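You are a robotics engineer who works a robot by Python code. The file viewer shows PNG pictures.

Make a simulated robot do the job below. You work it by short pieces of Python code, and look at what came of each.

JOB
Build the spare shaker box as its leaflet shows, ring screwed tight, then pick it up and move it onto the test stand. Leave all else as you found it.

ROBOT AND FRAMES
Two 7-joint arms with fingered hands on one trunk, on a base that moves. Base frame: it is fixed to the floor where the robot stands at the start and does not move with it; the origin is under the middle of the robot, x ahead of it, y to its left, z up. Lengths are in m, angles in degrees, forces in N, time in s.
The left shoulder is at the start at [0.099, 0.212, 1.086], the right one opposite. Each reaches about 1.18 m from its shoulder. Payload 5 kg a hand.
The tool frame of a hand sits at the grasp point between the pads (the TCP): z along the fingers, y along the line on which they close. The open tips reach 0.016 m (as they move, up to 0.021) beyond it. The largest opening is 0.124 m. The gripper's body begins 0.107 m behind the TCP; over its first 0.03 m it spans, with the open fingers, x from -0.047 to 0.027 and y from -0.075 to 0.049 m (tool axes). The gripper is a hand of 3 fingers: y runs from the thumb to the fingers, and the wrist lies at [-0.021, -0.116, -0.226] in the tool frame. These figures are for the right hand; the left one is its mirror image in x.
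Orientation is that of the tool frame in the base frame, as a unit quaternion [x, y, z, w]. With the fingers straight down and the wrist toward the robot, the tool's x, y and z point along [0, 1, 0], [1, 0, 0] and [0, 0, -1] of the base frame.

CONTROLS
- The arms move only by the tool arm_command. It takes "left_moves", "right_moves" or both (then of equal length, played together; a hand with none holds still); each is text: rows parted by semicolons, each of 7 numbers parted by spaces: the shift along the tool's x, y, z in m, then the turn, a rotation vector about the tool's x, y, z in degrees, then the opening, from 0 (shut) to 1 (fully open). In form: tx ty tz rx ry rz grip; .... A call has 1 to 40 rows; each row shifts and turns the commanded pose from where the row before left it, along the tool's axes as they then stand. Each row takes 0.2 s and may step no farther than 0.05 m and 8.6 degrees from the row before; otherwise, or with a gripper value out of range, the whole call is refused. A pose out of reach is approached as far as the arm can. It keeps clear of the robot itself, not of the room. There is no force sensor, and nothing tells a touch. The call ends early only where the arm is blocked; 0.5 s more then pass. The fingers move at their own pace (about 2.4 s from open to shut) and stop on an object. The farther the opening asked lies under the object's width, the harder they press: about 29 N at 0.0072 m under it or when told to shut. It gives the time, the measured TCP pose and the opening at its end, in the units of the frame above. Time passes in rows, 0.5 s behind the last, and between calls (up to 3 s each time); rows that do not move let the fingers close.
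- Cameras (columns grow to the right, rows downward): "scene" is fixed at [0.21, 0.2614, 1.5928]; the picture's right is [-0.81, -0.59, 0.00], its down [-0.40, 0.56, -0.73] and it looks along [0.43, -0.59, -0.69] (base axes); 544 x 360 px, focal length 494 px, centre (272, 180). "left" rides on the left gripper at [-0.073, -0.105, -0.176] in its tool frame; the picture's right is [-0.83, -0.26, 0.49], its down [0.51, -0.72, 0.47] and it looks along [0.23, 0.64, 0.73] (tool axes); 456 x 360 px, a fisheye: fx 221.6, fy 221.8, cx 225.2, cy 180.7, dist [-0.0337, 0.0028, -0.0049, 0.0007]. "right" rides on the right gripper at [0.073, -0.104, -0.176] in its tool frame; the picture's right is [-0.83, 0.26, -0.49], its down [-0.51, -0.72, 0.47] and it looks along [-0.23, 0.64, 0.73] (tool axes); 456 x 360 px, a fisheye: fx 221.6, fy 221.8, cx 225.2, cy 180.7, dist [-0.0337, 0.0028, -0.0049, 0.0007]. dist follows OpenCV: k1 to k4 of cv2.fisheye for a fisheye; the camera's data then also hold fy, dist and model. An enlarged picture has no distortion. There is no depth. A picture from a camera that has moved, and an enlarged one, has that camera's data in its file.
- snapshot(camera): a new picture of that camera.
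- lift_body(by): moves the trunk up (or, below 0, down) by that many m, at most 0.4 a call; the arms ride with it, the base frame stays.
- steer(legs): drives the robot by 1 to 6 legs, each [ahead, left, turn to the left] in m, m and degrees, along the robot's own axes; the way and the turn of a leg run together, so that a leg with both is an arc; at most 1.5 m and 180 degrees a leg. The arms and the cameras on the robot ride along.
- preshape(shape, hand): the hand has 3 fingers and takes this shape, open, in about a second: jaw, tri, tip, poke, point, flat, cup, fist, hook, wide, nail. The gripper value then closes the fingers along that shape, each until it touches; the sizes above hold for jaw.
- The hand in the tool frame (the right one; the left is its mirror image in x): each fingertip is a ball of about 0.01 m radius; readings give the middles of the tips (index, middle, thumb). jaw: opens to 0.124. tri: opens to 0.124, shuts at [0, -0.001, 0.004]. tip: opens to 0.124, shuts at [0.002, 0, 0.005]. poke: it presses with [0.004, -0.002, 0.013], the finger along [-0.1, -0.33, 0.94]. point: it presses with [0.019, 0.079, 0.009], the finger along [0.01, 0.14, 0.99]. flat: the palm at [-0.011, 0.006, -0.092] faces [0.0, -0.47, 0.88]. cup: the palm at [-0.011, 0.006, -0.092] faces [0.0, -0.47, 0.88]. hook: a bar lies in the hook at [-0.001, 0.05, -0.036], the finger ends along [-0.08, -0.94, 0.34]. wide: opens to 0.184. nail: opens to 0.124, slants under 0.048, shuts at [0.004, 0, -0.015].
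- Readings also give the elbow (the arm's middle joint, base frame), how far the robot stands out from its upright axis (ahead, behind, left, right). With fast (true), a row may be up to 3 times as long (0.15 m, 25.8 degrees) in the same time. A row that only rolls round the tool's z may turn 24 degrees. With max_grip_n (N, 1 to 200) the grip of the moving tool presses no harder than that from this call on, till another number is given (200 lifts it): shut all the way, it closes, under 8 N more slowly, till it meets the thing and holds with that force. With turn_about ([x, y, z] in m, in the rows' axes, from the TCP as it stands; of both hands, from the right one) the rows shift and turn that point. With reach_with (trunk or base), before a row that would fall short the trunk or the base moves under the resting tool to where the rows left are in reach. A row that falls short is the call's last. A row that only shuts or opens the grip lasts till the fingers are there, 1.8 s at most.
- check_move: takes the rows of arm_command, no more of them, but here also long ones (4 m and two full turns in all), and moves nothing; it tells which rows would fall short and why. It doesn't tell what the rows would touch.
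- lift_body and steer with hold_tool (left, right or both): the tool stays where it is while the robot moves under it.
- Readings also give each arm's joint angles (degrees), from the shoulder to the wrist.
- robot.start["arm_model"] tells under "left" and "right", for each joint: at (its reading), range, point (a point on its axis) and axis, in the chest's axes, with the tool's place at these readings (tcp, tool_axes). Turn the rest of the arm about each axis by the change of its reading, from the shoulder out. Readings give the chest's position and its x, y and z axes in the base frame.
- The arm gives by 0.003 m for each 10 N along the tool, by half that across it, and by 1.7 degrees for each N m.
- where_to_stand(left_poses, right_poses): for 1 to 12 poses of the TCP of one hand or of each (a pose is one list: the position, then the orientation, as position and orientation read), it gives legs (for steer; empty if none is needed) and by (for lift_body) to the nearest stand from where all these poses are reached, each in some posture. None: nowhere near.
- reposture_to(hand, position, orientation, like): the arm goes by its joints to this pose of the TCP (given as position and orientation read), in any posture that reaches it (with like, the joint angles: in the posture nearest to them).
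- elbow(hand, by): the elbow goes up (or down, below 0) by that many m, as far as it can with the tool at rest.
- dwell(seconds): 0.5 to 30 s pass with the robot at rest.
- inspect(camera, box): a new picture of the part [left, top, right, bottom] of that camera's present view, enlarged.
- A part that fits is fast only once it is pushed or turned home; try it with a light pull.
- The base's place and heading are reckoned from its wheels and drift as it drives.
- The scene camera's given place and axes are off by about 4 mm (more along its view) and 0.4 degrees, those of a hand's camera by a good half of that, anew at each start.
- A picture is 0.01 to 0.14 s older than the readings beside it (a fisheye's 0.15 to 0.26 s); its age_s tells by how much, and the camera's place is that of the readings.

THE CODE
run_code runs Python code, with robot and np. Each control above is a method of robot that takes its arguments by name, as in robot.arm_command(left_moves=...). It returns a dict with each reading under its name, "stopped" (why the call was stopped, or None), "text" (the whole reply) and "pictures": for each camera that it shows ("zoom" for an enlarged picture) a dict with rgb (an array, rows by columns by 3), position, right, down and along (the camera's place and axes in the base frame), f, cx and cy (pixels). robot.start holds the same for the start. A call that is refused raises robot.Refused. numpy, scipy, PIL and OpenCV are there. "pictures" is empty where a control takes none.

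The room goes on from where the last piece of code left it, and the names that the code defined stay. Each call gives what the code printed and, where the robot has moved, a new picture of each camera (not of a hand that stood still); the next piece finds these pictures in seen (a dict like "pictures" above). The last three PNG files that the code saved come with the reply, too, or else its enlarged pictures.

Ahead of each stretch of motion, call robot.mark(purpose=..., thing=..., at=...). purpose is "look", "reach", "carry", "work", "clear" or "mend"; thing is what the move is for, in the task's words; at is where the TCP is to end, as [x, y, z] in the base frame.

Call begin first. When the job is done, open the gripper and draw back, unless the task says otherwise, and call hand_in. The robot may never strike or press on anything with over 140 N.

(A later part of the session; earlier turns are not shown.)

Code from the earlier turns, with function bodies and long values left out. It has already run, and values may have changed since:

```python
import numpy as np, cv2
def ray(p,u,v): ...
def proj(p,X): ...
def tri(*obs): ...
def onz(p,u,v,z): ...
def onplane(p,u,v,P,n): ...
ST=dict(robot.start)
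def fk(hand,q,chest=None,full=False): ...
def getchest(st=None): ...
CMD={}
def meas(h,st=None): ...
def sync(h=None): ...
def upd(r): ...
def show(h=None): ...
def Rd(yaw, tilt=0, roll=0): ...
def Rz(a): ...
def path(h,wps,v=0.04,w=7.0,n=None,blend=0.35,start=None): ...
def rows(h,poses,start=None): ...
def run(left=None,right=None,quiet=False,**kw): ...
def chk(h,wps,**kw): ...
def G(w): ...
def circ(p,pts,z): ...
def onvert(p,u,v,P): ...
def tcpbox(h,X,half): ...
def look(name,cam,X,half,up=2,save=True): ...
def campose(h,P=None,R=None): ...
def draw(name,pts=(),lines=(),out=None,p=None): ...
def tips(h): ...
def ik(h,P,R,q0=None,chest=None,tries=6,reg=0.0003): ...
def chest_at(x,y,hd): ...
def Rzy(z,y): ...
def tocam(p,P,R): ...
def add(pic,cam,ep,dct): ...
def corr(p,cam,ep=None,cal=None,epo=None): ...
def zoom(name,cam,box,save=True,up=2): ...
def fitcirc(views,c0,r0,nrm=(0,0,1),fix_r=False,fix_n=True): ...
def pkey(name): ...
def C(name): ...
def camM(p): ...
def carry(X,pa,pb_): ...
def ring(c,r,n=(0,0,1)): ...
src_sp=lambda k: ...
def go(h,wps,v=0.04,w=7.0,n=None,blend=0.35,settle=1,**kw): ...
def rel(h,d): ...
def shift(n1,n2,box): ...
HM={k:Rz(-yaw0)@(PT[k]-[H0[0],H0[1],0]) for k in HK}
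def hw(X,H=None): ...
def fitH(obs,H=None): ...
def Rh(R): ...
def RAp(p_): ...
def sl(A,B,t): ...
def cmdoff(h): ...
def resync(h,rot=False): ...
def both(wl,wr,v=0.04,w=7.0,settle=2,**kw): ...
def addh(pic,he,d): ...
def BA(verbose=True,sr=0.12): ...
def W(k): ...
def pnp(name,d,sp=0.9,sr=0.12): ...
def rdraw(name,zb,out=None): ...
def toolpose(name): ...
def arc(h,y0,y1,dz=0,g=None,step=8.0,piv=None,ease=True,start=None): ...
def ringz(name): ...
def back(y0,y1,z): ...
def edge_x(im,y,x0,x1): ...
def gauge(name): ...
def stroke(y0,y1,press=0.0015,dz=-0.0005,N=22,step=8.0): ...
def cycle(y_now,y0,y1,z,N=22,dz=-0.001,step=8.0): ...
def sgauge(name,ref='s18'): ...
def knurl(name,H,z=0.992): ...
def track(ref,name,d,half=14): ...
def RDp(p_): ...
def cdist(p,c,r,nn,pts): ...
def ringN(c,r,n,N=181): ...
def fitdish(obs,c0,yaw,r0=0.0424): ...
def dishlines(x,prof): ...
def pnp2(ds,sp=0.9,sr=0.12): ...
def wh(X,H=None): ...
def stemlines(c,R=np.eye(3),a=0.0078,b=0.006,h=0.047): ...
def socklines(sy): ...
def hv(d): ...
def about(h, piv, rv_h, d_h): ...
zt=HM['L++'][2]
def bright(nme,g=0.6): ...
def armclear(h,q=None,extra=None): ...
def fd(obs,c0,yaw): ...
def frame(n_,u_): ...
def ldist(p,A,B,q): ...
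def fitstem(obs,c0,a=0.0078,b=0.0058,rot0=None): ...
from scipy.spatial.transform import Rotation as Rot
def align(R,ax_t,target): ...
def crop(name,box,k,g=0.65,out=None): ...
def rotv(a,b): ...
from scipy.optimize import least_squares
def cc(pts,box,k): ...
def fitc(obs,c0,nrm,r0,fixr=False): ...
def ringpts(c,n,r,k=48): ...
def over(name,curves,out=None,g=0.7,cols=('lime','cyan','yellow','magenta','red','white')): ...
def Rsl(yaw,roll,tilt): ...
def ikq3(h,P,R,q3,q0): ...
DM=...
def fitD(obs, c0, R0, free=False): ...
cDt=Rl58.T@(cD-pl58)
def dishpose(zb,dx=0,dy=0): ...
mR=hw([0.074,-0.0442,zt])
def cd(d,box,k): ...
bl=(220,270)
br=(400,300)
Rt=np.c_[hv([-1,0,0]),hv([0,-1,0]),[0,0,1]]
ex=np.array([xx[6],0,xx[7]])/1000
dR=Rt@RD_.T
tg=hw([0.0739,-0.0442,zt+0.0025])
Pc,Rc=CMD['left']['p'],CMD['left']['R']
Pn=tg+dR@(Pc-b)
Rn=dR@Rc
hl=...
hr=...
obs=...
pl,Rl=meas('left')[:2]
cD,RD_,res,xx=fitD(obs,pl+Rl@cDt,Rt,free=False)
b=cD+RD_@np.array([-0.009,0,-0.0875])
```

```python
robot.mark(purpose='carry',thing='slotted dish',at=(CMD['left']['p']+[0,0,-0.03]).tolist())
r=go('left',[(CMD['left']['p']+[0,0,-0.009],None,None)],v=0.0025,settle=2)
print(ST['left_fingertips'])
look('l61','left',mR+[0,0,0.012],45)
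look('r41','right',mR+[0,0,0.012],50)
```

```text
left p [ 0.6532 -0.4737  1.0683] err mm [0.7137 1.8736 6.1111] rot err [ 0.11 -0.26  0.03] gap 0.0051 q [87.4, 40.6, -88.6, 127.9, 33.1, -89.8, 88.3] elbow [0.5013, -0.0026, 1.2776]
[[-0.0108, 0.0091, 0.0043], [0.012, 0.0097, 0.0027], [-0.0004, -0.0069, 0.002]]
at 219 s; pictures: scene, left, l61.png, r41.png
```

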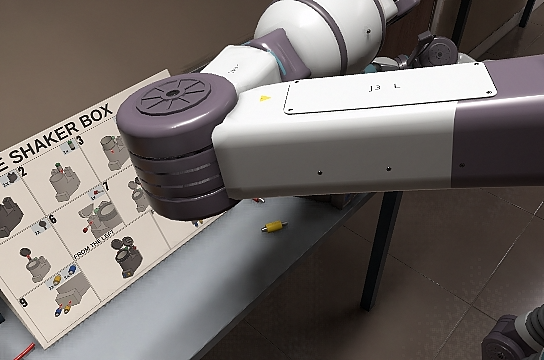

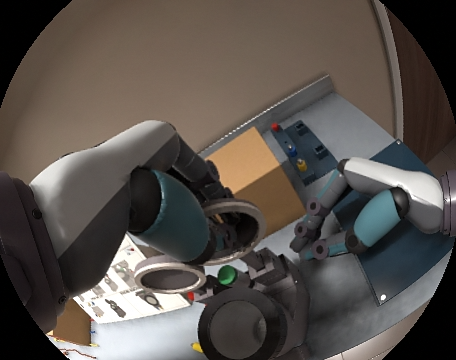

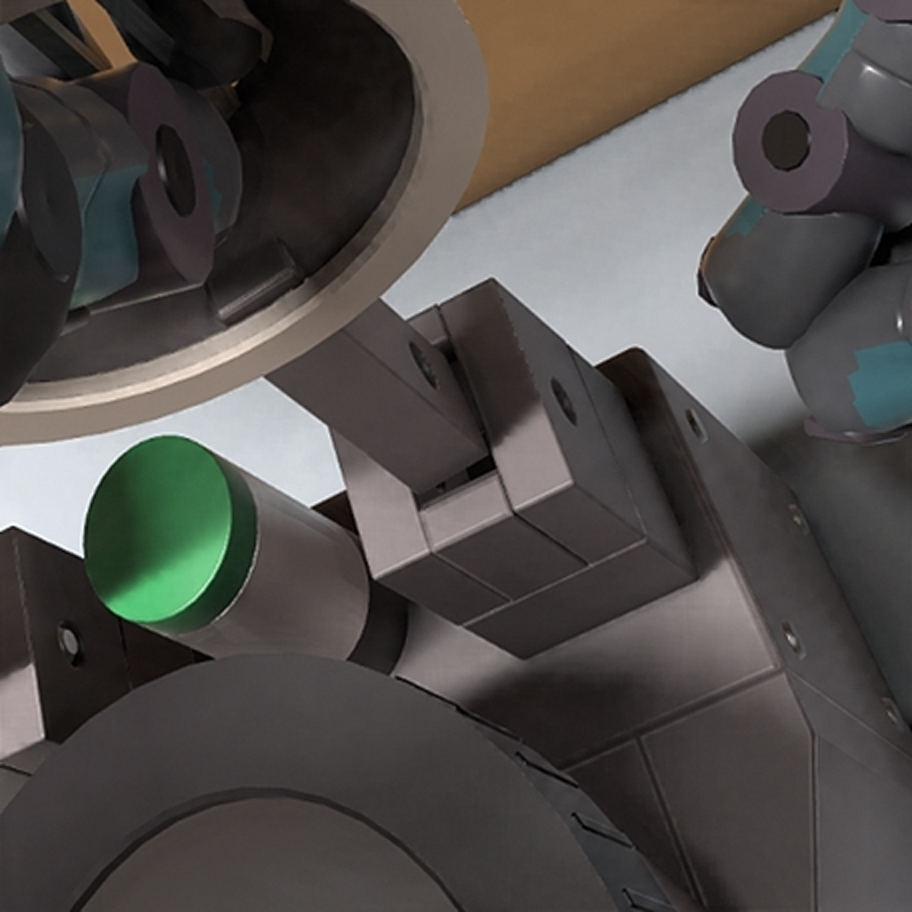

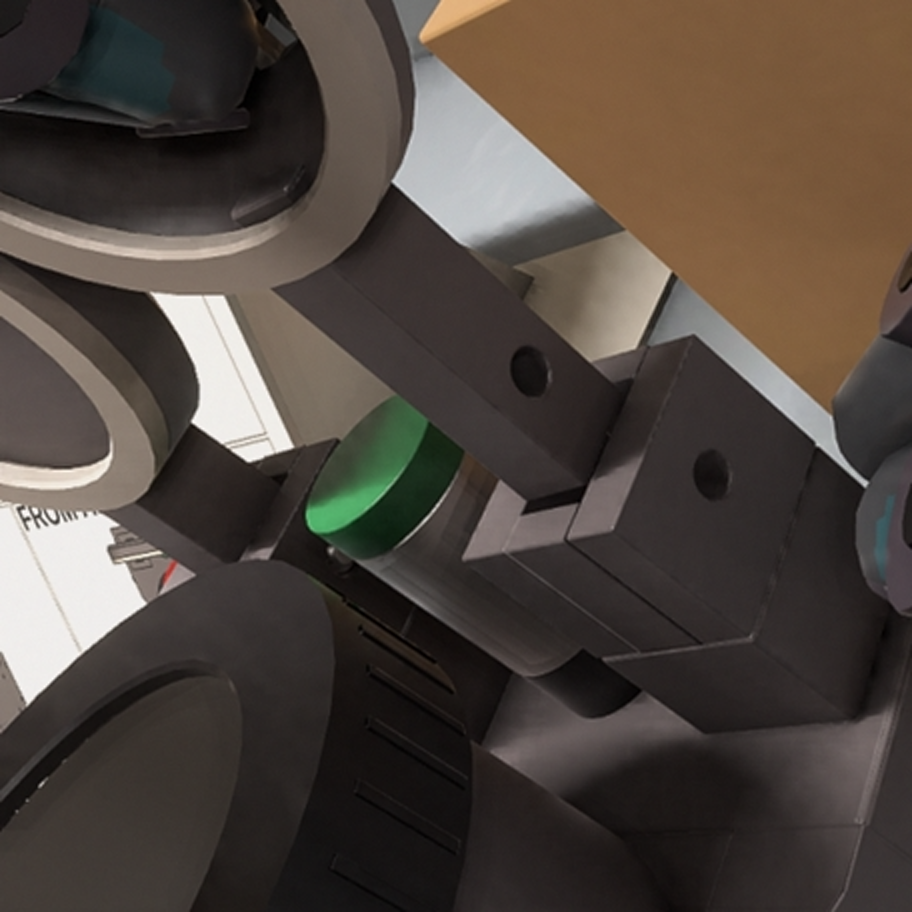

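```python
look('l62','left',mR+[0,0,0.003],20,save=False); look('r42','right',mR+[0,0,0.003],24,save=False)
crop('l62',(0,0,912,912),1,0.5); crop('r42',(0,0,912,912),1,0.42)
```

```text
at 219 s; pictures: c_l62.png, c_r42.png
```

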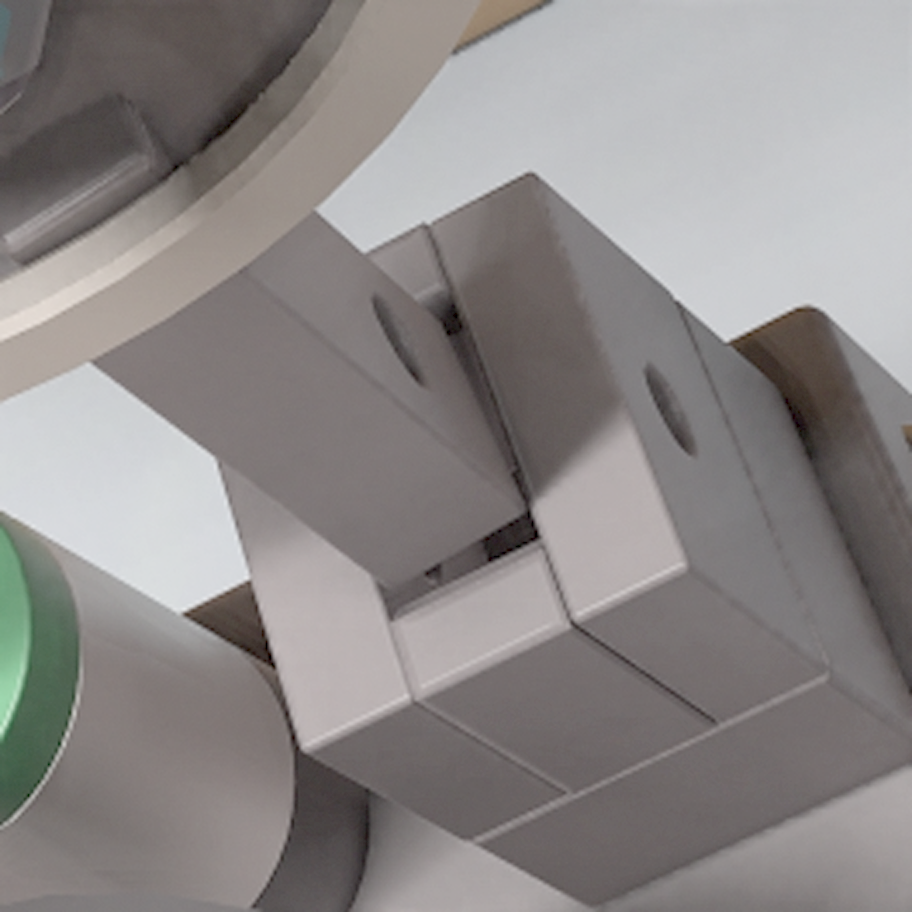

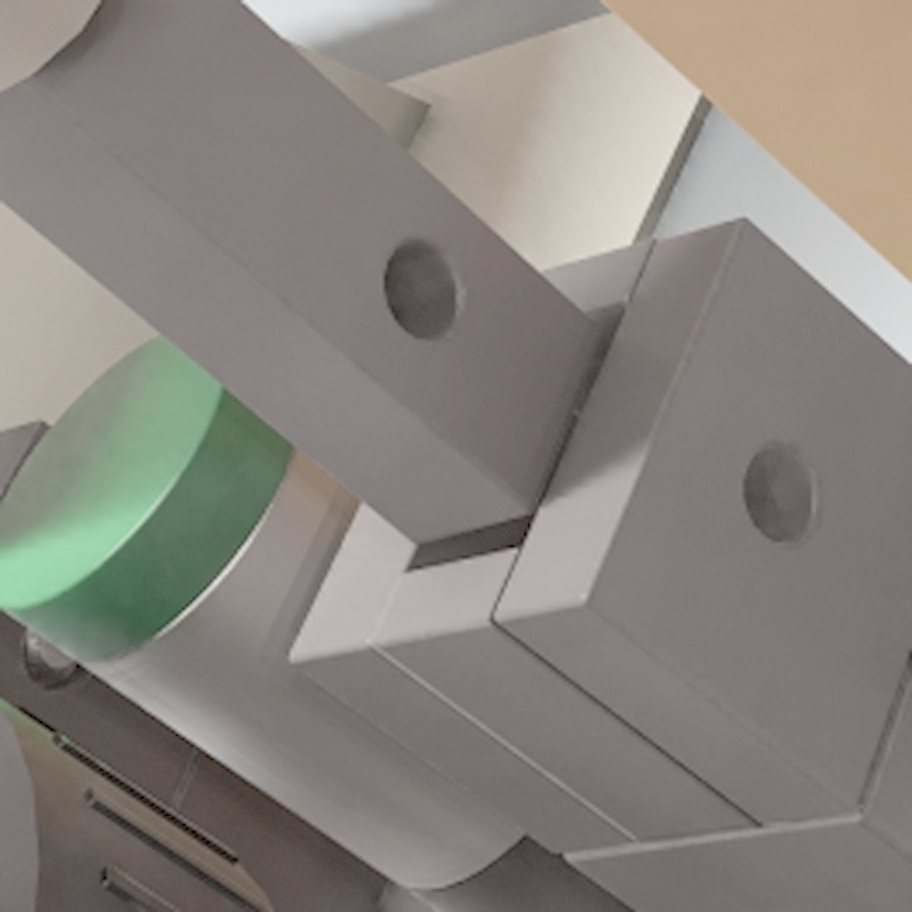

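```python
hl={'R+-':(532,172),'R--':(686,569),'R-+':(304,750),'Rs1':(574,623),'Rs2':(415,700),'holeR':(670,408)}
hr={'R+-':(745,217),'R--':(590,602),'R-+':(291,660),'Rs1':(495,618),'Rs2':(372,642),'holeR':(781,493)}
HM['Rm--']=np.array([0.0584,-0.0596,0.9599]); HM['Rm-+']=np.array([0.0584,-0.0286,0.9599])
hl.update({'Rm--':(829,676),'Rm-+':(474,841)}); hr.update({'Rm--':(860,816),'Rm-+':(565,858)})
pnp2({'l62':hl,'r42':hr},sr=0.6,sp=2)
obs={'l62':cd({'fb+':(526,513),'fb-':(392,590),'bb+':(447,330),'hole+':(399,339),('edge','fb+'):[(245,268)],('edge','fb-'):[(92,363)],('edge','bb+'):[(315,209)]},(0,0),1),
 'r42':cd({'fb+':(533,513),'fb-':(417,545),'bb+':(595,322),'hole+':(423,288),('edge','fb+'):[(35,80)],('edge','fb-'):[(0,202)],('edge','bb+'):[(243,0)]},(0,0),1)}
pl,Rl=meas('left')[:2]
cD,RD_,res,xx=fitD(obs,pl+Rl@cDt,Rt,free=False); print(np.round(xx,2)); print(res)
for k in ['fb+','fb-','bb+','bb-']: print(k,np.round((wh(cD+RD_@np.array(DM[k]))-[0.0739,-0.0442,zt])*1000,2))
for n,uv in [('front-left',((394,620),(407,570))),('front-right',((540,543),(519,547))),('back-right',((449,285),(627,302)))]:
    print(n,np.round((wh(tri((C('l62'),*uv[0]),(C('r42'),*uv[1]))[0])-[0.0739,-0.0442,zt])*1000,2))
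print(np.round(Rl.T@(cD-pl),4),np.round(Rl.T@RD_,3))
```

```text
['l62', 'r42'] [ 0.86  3.15  2.69  0.26 -0.65 -0.65] [ 4.3 -1.5  3.  -0.1  1.  -1.3  2.  -3.4 -1.9 -2.7 -0.8  1.8 -0.1  0.6 -6.3  3.   4.6  2.2 -5.1  0.9  2.1 -0.2  0.9 -0.1 -0.5  1.2  1.2  1.3 -6.1 -0.7 -7.5
 -1.5]
[-2.24 -2.18  2.59 -2.06 -0.25  5.44 -0.   -0.  ]
[ 0.12 -0.15 -0.03  0.06 -0.31 -0.41 -0.08 -0.07  0.07  0.15  0.08 -0.04 -0.09 -0.2   0.09  0.5   0.57 -0.23 -0.08 -0.17 -0.02 -0.09 -0.   -0.  ]
fb+ [-7.54 -6.15  0.48]
fb- [-8.64  5.39  0.9 ]
bb+ [ 7.99 -4.67  0.43]
bb- [6.89 6.87 0.85]
front-left [-10.11   6.1    0.15]
front-right [-10.03  -6.07   0.24]
back-right [10.2  -6.23  0.6 ]
[-0.0036 -0.0213 -0.0103] [[-0.109 -0.994 -0.026]
 [-0.984  0.105  0.143]
 [-0.139  0.041 -0.989]]
at 219 s; pictures: none, as the robot has not moved
```

```python
robot.mark(purpose='mend',thing='slotted dish',at=(CMD['left']['p']+[0,0,0.008]).tolist())
r=go('left',[(CMD['left']['p']+[0,0,0.0075],None,None)],v=0.004,settle=2)
print(ST['left_fingertips'])
look('l63','left',mR+[0,0,0.003],20,save=False); look('r43','right',mR+[0,0,0.003],24,save=False)
crop('l63',(0,0,912,912),1,0.5); crop('r43',(0,0,912,912),1,0.42)
```

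```text
left p [ 0.6539 -0.4758  1.0732] err mm [ 1.4137 -0.2264  3.5111] rot err [ 0.21 -0.02 -0.12] gap 0.0051 q [87.6, 40.6, -88.2, 128.1, 33.7, -90.1, 88.0] elbow [0.5023, 0.0005, 1.2819]
[[-0.0108, 0.0091, 0.0043], [0.012, 0.0097, 0.0027], [-0.0001, -0.008, 0.0016]]
at 220 s; pictures: scene, left, c_l63.png, c_r43.png
```

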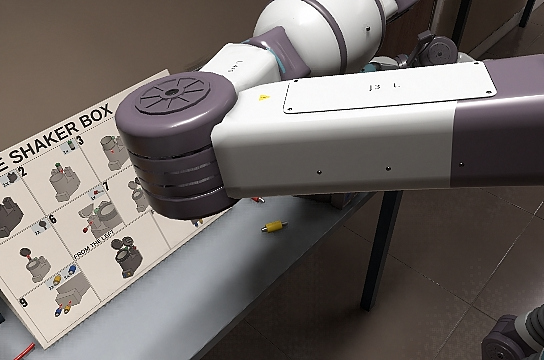

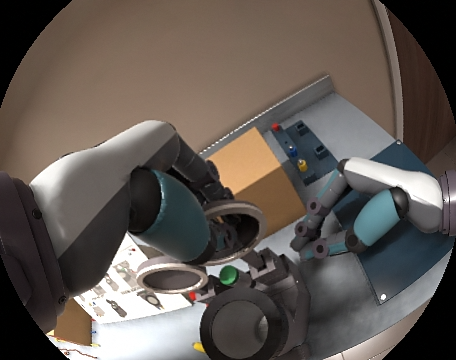

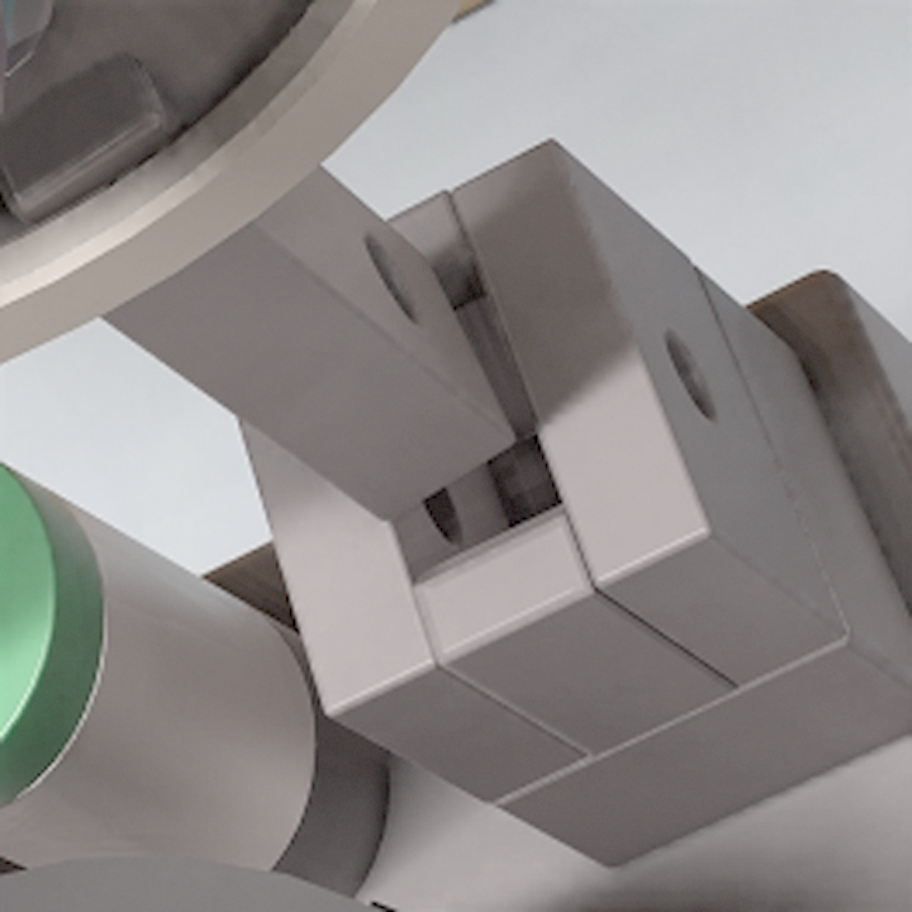

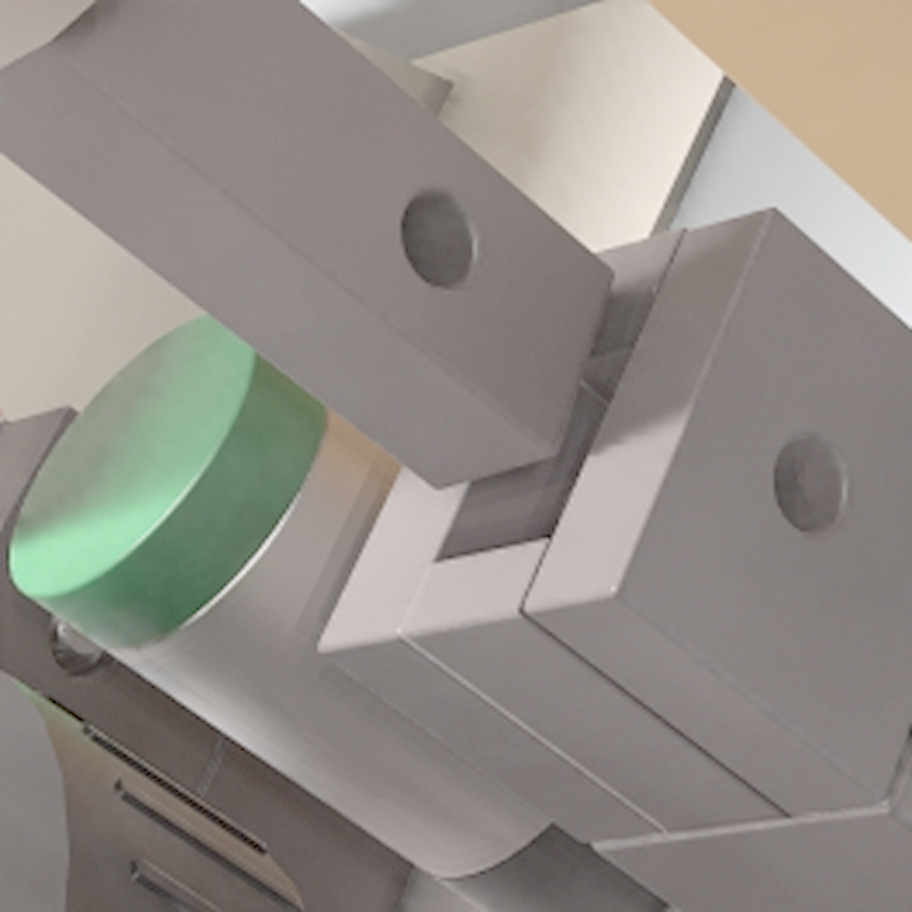

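```python
def jointfit(sock,stem,ring=None,verbose=True):
    names=list(sock); cams0={n:C(n) for n in names}
    def camx(n,v):
        c=dict(cams0[n]); Rr=Rot.from_rotvec(np.radians(v[3:])).as_matrix()
        c['position']=c['position']+v[:3]/1000
        for k in('right','down','along'): c[k]=Rr@c[k]
        return c
    def model(x):
        hx,hy,sy,zm,zh,mx,a,b,sh=np.array([15.6,15.6,6.5,-27.5,-11.7,10.1,7.8,5.8,15.4])+x[:9]
        S={'R+-':(hx,-hy,0),'R--':(-hx,-hy,0),'R-+':(-hx,hy,0),'R++':(hx,hy,0),'Rs1':(-hx,-sy,0),'Rs2':(-hx,sy,0),'Rs3':(hx,-sy,0),'Rm--':(-hx,-hy,zm),'Rm-+':(-hx,hy,zm),'holeR':(0,-hy,zh),'Rb-+':(-hx,hy,-51),'Rb--':(-hx,-hy,-51),'mfl':(-mx,sy,0),'mfr':(-mx,-sy,0)}
        Rs=Rot.from_rotvec(np.radians(x[12:15])).as_matrix(); o=x[9:12]
        T={'fb+':(-a,-b,0),'fb-':(-a,b,0),'bb+':(a,-b,0),'bb-':(a,b,0),'hole+':(0,-b,sh)}
        return S,{k:o+Rs@np.array(v) for k,v in T.items()},Rs
    toW=lambda v: hw(np.array([0.074,-0.0442,zt])+np.array(v)/1000)
    def f(x):
        S,T,Rs=model(x); out=list(x[:9]/0.3*0.1)
        for i,n in enumerate(names):
            v=x[15+6*i:21+6*i]; c=camx(n,v); out+=list(v[:3]/3*0.1)+list(v[3:]/1.0*0.1)
            sc=np.linalg.norm(c['position']-mR)/c['f']*1000
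            for k,uv in sock[n].items(): out+=list((proj(c,toW(S[k]))-uv)*sc)
            for k,uv in stem[n].items():
                if k in T: out+=list((proj(c,toW(T[k]))-uv)*sc)
                else:
                    a_=proj(c,toW(T[k[1]])); b_=proj(c,toW(T[k[1]]+Rs@[0,0,40])); tv=(b_-a_)/np.linalg.norm(b_-a_)
                    for p_ in uv: out.append(((p_[0]-a_[0])*tv[1]-(p_[1]-a_[1])*tv[0])*sc)
        return np.array(out)
    s=least_squares(f,np.zeros(15+6*len(names))); x=s.x
    S,T,Rs=model(x)
    if verbose:
        print('dims',np.round(np.array([15.6,15.6,6.5,-27.5,-11.7,10.1,7.8,5.8,15.4])+x[:9],2)); print('foot',np.round(x[9:12],2),'rot',np.round(x[12:15],2),'rms',np.round(np.sqrt(np.mean(s.fun**2)),3),'max',np.round(abs(s.fun).max(),2))
        cov=np.linalg.inv(s.jac.T@s.jac)*0.01; print('sd',np.round(np.sqrt(np.diag(cov))[9:15],2)); print({k:np.round(v,2).tolist() for k,v in T.items()})
    return x[9:12],x[12:15]
A_=lambda d:{k:(np.array(v,float) if not isinstance(v,list) else v) for k,v in d.items()}
sock={'l63':A_({'R+-':(554,139),'R--':(710,535),'R-+':(329,715),'Rs1':(596,588),'Rs2':(438,665),'Rs3':(450,189),'holeR':(692,375),'Rm--':(849,639),'Rm-+':(497,804),'Rb-+':(612,868),'mfl':(415,584),'mfr':(563,508)}),
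 'r43':A_({'R+-':(774,208),'R--':(618,594),'R-+':(319,651),'Rs1':(524,610),'Rs2':(401,633),'Rs3':(685,229),'holeR':(811,484),'Rm--':(888,808),'Rm-+':(593,846),'mfl':(437,560),'mfr':(549,538)})}
stem={'l63':A_({'fb+':(516,442),'fb-':(386,522),'bb+':(432,266),'hole+':(391,279),('edge','fb+'):[(252,221)],('edge','fb-'):[(102,317)],('edge','bb+'):[(322,162)]}),
 'r43':A_({'fb+':(555,456),'fb-':(440,490),'bb+':(615,272),'hole+':(440,238),('edge','fb+'):[(48,46)],('edge','fb-'):[(0,153)],('edge','bb+'):[(302,0)]})}
ft,rt=jointfit(sock,stem)
```

```text
dims [ 15.72  15.57   6.35 -28.04 -11.78   9.93   7.66   5.77  15.43]
foot [2.35 1.25 2.2 ] rot [ 2.91 -1.23  5.96] rms 0.145 max 0.58
sd [0.07 0.08 0.11 0.23 0.25 0.24]
{'fb+': [-4.67, -5.28, 1.72], 'fb-': [-5.87, 6.19, 2.3], 'bb+': [10.56, -3.69, 2.09], 'bb-': [9.36, 7.77, 2.67], 'hole+': [2.66, -5.28, 17.32]}
at 220 s; pictures: none, as the robot has not moved
```

```python
def fixstem(ft,rt,tgt):
    Rh_=np.c_[hv([1,0,0]),hv([0,1,0]),[0,0,1]]
    dR=Rh_@Rot.from_rotvec(-np.radians(rt)).as_matrix()@Rh_.T
    b=hw(np.array([0.074,-0.0442,zt])+np.array(ft)/1000); tg=hw(np.array([0.074,-0.0442,zt])+np.array(tgt)/1000)
    return tg+dR@(CMD['left']['p']-b),dR@CMD['left']['R']
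Pn,Rn=fixstem(ft,rt,[0,0,1.8])
r=go('left',[(Pn,Rn,None)],v=0.004,w=3,settle=3)
print(ST['left_fingertips'])
look('l64','left',mR+[0,0,0.003],20,save=False); look('r44','right',mR+[0,0,0.003],24,save=False)
crop('l64',(0,0,912,912),1,0.5); crop('r44',(0,0,912,912),1,0.42)
```

```text
left p [ 0.653  -0.4732  1.0705] err mm [1.2323 0.691  1.3516] rot err [ 0.2  -0.37  0.04] gap 0.0051 q [86.9, 44.2, -87.1, 128.6, 35.2, -81.9, 83.5] elbow [0.4862, 0.0257, 1.2792]
[[-0.0108, 0.0091, 0.0043], [0.012, 0.0097, 0.0027], [-0.0001, -0.008, 0.0016]]
at 221 s; pictures: scene, left, c_l64.png, c_r44.png
```

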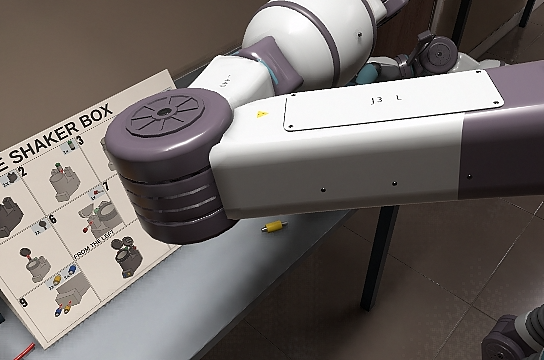

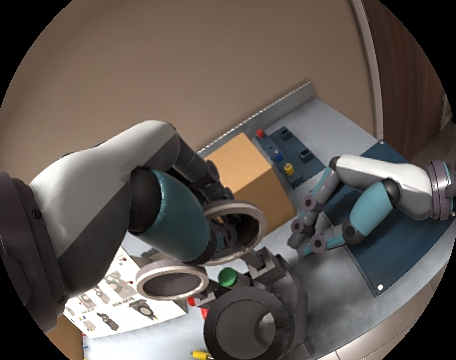

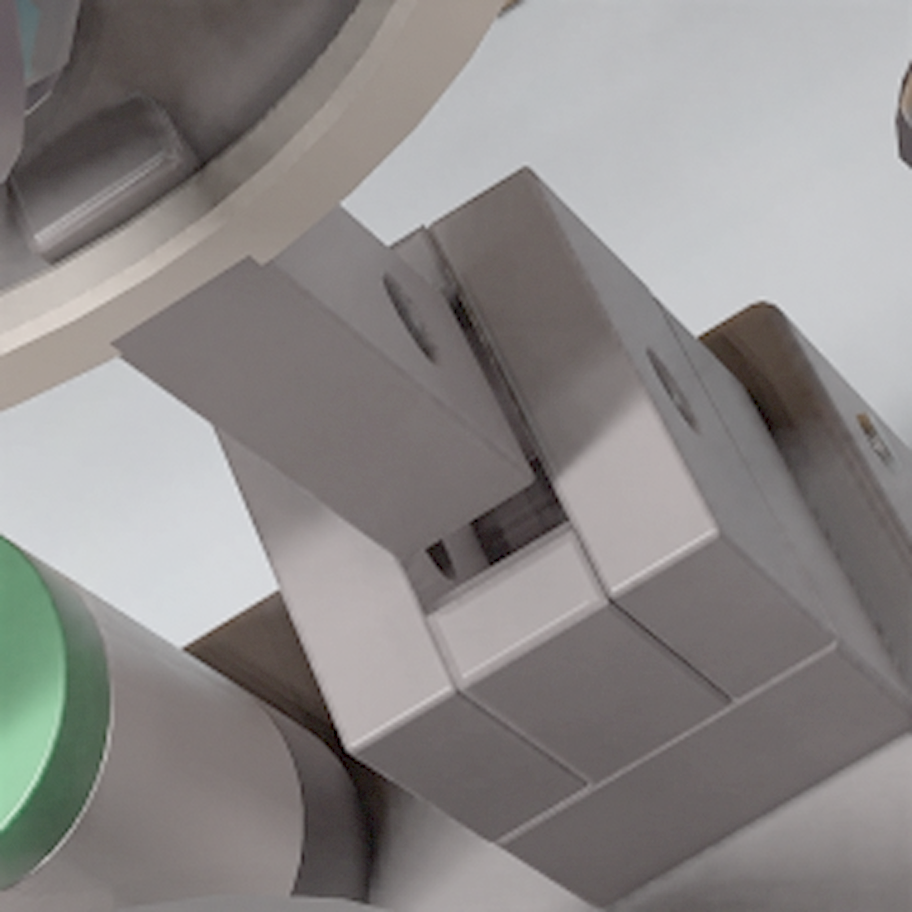

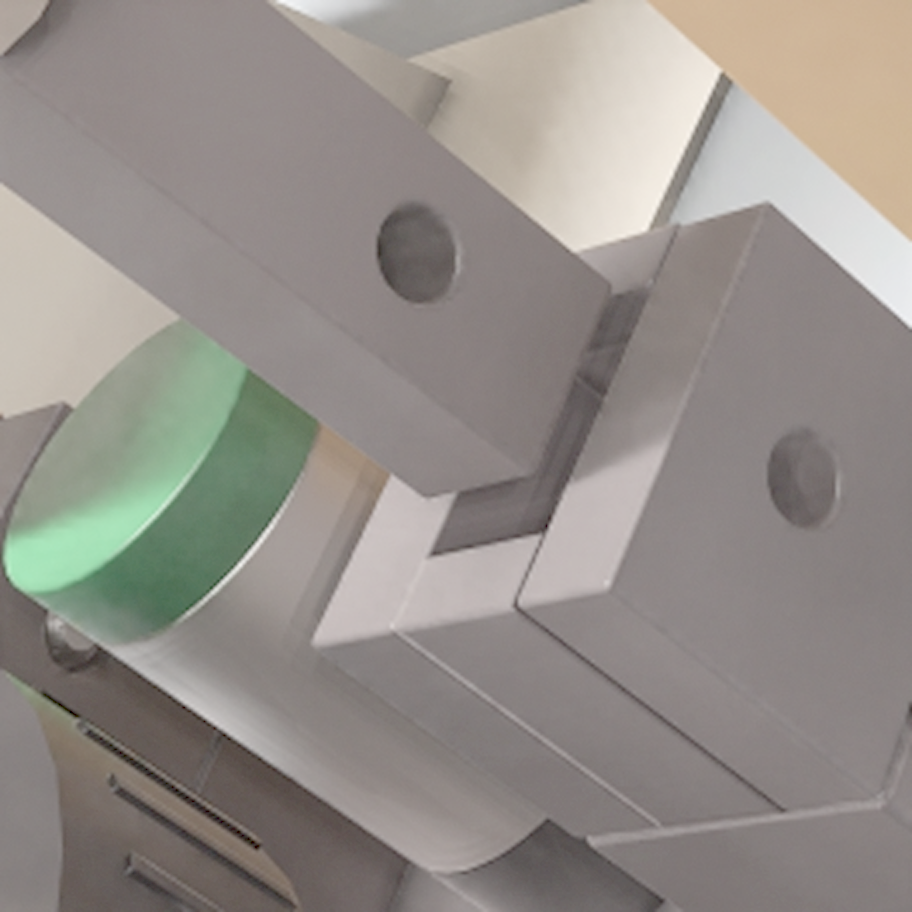

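```python
sock={'l64':A_({'R+-':(527,166),'R--':(719,534),'R-+':(351,753),'Rs1':(611,598),'Rs2':(458,690),'Rs3':(426,227),'holeR':(673,388),'Rm--':(836,643),'Rm-+':(497,842),'mfl':(427,615),'mfr':(571,526)}),
 'r44':A_({'R+-':(767,203),'R--':(611,589),'R-+':(313,646),'Rs1':(517,605),'Rs2':(394,629),'Rs3':(678,224),'holeR':(804,477),'Rm--':(881,803),'Rm-+':(586,841),'mfl':(429,556),'mfr':(542,533)})}
stem={'l64':A_({'fb+':(535,480),'fb-':(402,561),'bb+':(443,297),'hole+':(411,317),('edge','fb+'):[(268,263)],('edge','fb-'):[(121,357)],('edge','bb+'):[(342,204)]}),
 'r44':A_({'fb+':(534,474),'fb-':(425,497),'bb+':(611,284),'hole+':(419,251),('edge','fb+'):[(5,62)],('edge','fb-'):[(0,183)],('edge','bb+'):[(268,0)]})}
ft,rt=jointfit(sock,stem)
```

```text
dims [ 15.67  15.52   6.32 -27.95 -11.61  10.     7.76   5.78  15.26]
foot [0.89 0.   2.69] rot [ 0.08 -0.62  0.44] rms 0.106 max 0.39
sd [0.07 0.07 0.1  0.24 0.23 0.24]
{'fb+': [-6.83, -5.83, 2.6], 'fb-': [-6.92, 5.72, 2.61], 'bb+': [8.69, -5.71, 2.77], 'bb-': [8.6, 5.84, 2.78], 'hole+': [0.77, -5.8, 17.94]}
at 221 s; pictures: none, as the robot has not moved
```

```python
robot.mark(purpose='carry',thing='slotted dish',at=(CMD['left']['p']+[0,0,-0.03]).tolist())
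r=go('left',[(CMD['left']['p']+hv([-0.0007,0,-0.0055]),None,None)],v=0.002,settle=2)
print(ST['left_fingertips'])
look('l65','left',mR+[0,0,0.003],20,save=False); look('r45','right',mR+[0,0,0.003],24,save=False)
crop('l65',(0,0,912,912),1,0.5); crop('r45',(0,0,912,912),1,0.42)
```

```text
left p [ 0.6511 -0.4741  1.0685] err mm [ 0.0307 -0.2558  4.8516] rot err [ 0.16  0.04 -0.14] gap 0.0052 q [87.4, 44.1, -87.9, 128.5, 35.5, -81.5, 83.9] elbow [0.4872, 0.025, 1.281]
[[-0.0108, 0.0091, 0.0043], [0.012, 0.0097, 0.0027], [-0.0001, -0.008, 0.0016]]
at 223 s; pictures: scene, left, c_l65.png, c_r45.png
```

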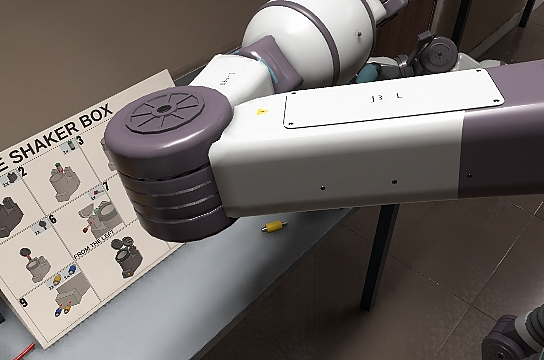

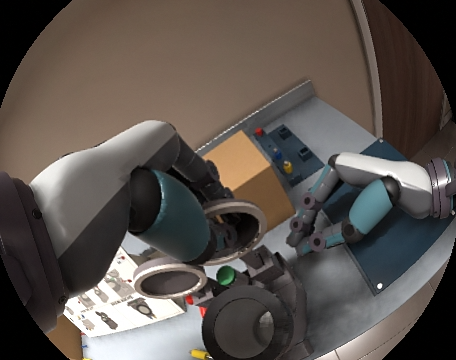

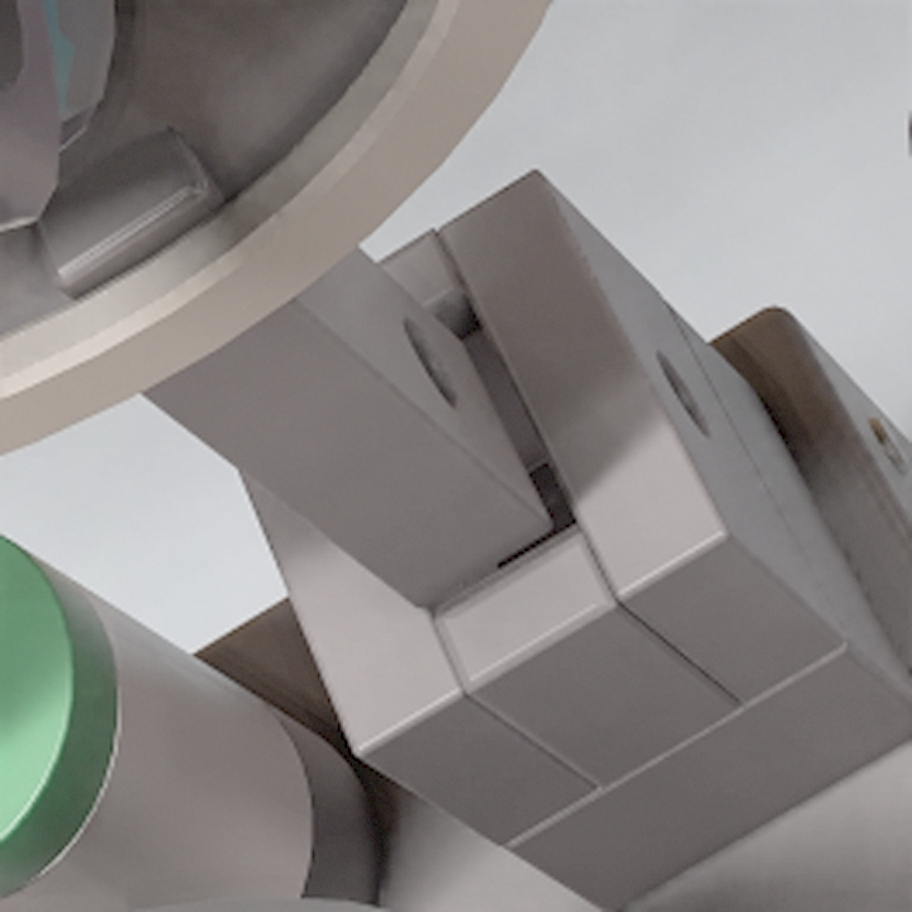

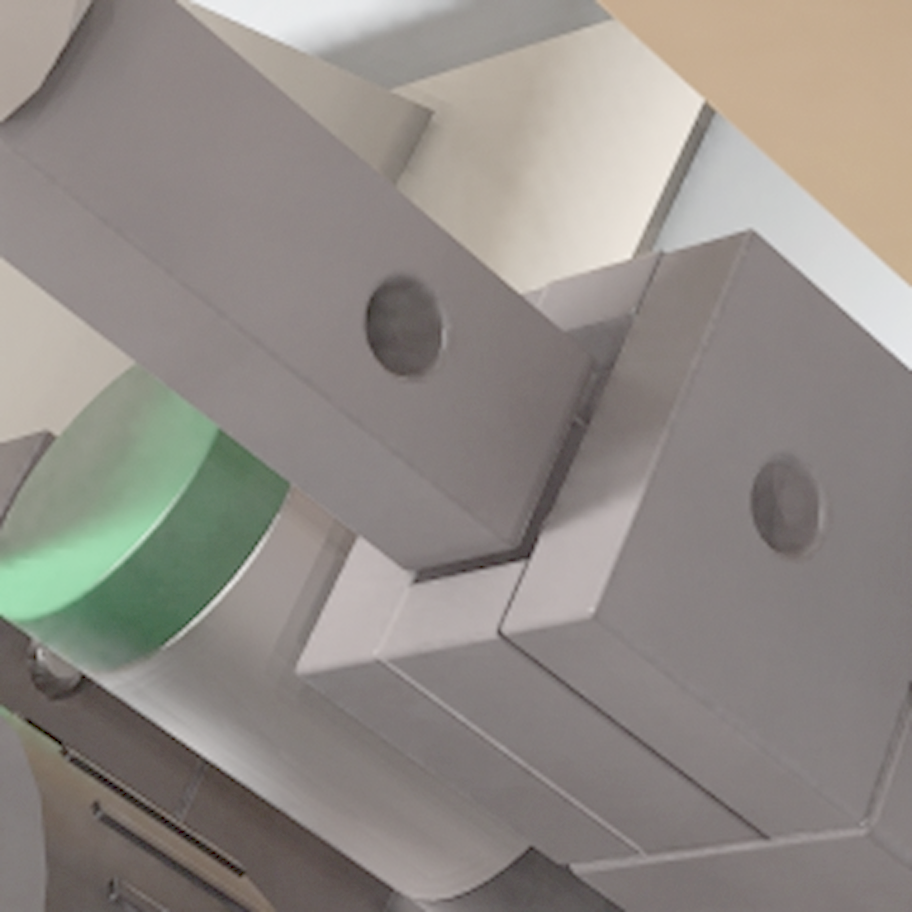

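```python
sock={'l65':A_({'R+-':(539,170),'R--':(727,537),'R-+':(358,757),'Rs1':(619,602),'Rs2':(467,693),'Rs3':(438,231),'holeR':(684,394),'Rm--':(847,647),'Rm-+':(509,846),'mfl':(435,620),'mfr':(580,530)}),
 'r45':A_({'R+-':(750,230),'R--':(595,617),'R-+':(297,673),'Rs1':(501,632),'Rs2':(378,656),'Rs3':(661,251),'holeR':(788,505),'Rm--':(866,829),'Rm-+':(570,868),'mfl':(413,582),'mfr':(526,560)})}
stem={'l65':A_({'fb+':(554,527),'fb-':(420,607),'bb+':(461,343),'hole+':(431,363),('edge','fb+'):[(297,297)],('edge','fb-'):[(143,394)],('edge','bb+'):[(360,247)]}),
 'r45':A_({'fb+':(519,551),'fb-':(410,573),'bb+':(594,360),'hole+':(405,326),('edge','fb+'):[(0,137)],('edge','fb-'):[(0,257)],('edge','bb+'):[(178,0)]})}
ft,rt=jointfit(sock,stem)
```

```text
dims [ 15.63  15.49   6.31 -27.96 -11.69   9.97   7.77   5.73  15.47]
foot [-1.16  1.35  0.25] rot [ 1.65 -0.34  1.1 ] rms 0.111 max 0.37
sd [0.07 0.07 0.1  0.23 0.23 0.24]
{'fb+': [-8.82, -4.53, 0.04], 'fb-': [-9.04, 6.93, 0.37], 'bb+': [6.72, -4.23, 0.13], 'bb-': [6.5, 7.22, 0.46], 'hole+': [-1.13, -4.82, 15.55]}
at 223 s; pictures: none, as the robot has not moved
```

```python
robot.mark(purpose='mend',thing='slotted dish',at=(CMD['left']['p']+hv([0.001,-0.002,0.002])).tolist())
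P,R=CMD['left']['p'].copy(),CMD['left']['R'].copy()
Pn,Rn=fixstem(ft,np.array([0.8,-0.3,1.1]),[-0.1,-0.6,0.25])
up=np.array([0,0,0.0019])
L=[(P+up,R,0.0),(P+up+(Pn-P)*0.5,sl(R,Rn,0.5),0.0),(Pn+up,Rn,0.0),(Pn+up,Rn,0.0)]
r=run(left=L)
print(ST['left_fingertips'])
look('l66','left',mR+[0,0,0.003],20,save=False); look('r46','right',mR+[0,0,0.003],24,save=False)
crop('l66',(0,0,912,912),1,0.5); crop('r46',(0,0,912,912),1,0.42)
```

```text
left p [ 0.6524 -0.4743  1.0677] err mm [-0.0176  0.7723  2.1979] rot err [ 0.29 -0.05 -0.14] gap 0.0049 q [87.3, 44.7, -87.6, 128.4, 35.9, -79.7, 82.9] elbow [0.4837, 0.0267, 1.2826]
[[-0.0103, 0.0085, 0.0037], [0.012, 0.0097, 0.0027], [-0.0009, -0.008, 0.0014]]
at 224 s; pictures: scene, c_l66.png, c_r46.png
```

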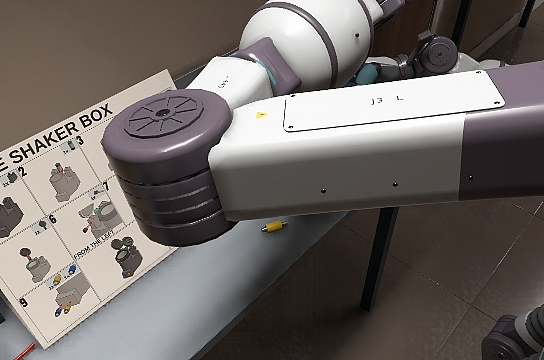

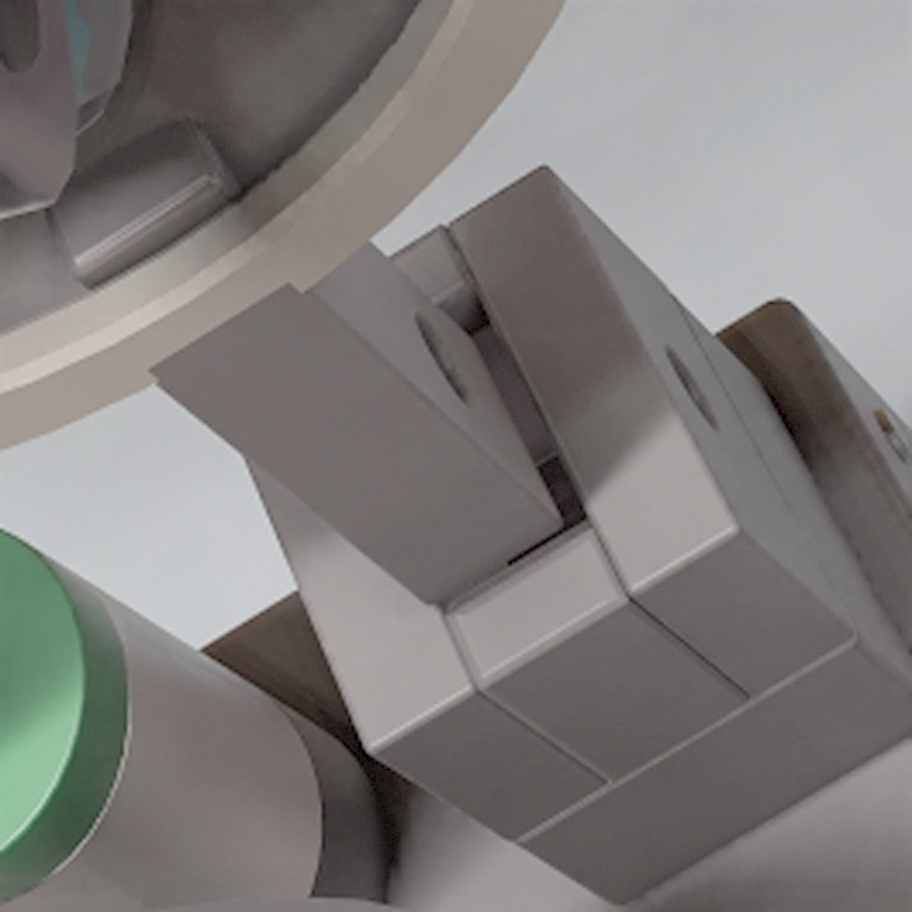

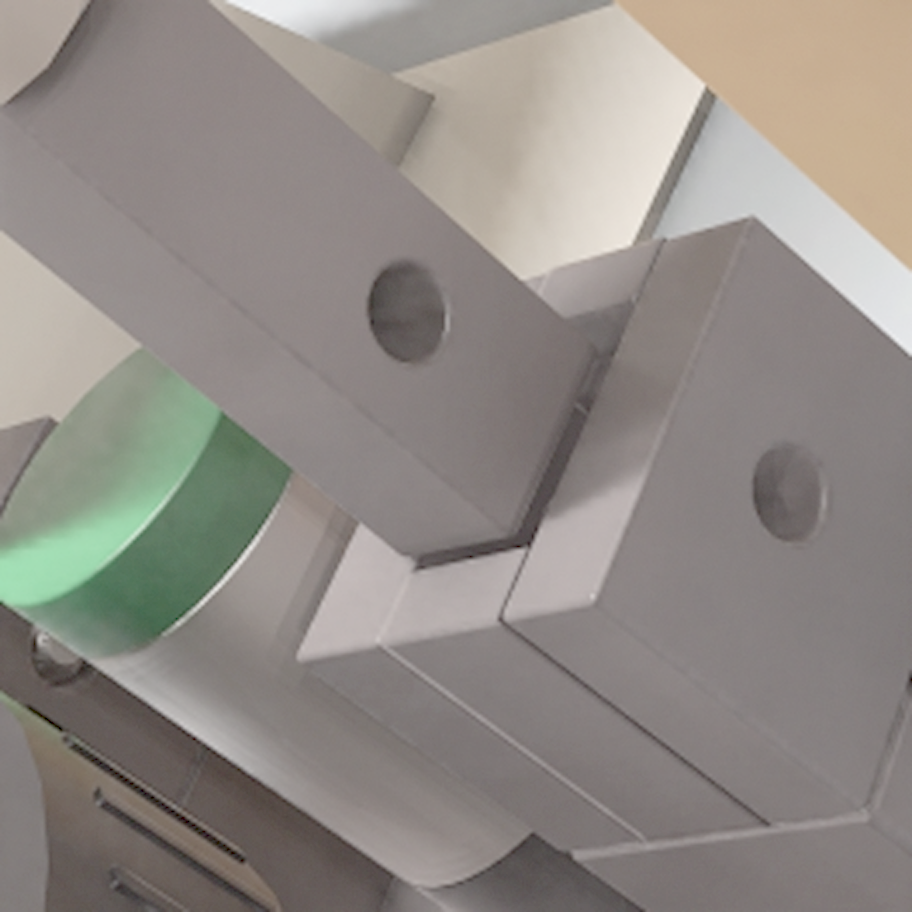

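```python
P,R=CMD['left']['p'].copy(),CMD['left']['R'].copy()
L=[(P+[0,0,d],R,0.0) for d in [0.003,0.006,0.006,0.004,0.002,0.002,0.002]]
r=run(left=L)
print(ST['left_fingertips'])
look('l67','left',mR+[0,0,0.003],20,save=False); look('r47','right',mR+[0,0,0.003],24,save=False)
crop('l67',(0,0,912,912),1,0.5); crop('r47',(0,0,912,912),1,0.42)
```

```text
left p [ 0.6528 -0.4744  1.0691] err mm [0.3824 0.6723 1.5979] rot err [ 0.2  -0.12 -0.14] gap 0.0048 q [87.2, 44.8, -87.4, 128.4, 36.0, -79.7, 82.8] elbow [0.486, 0.0303, 1.2811]
[[-0.0125, 0.0078, 0.0038], [0.0128, 0.0093, 0.0032], [-0.0009, -0.0063, 0.0016]]
at 225 s; pictures: scene, c_l67.png, c_r47.png
```

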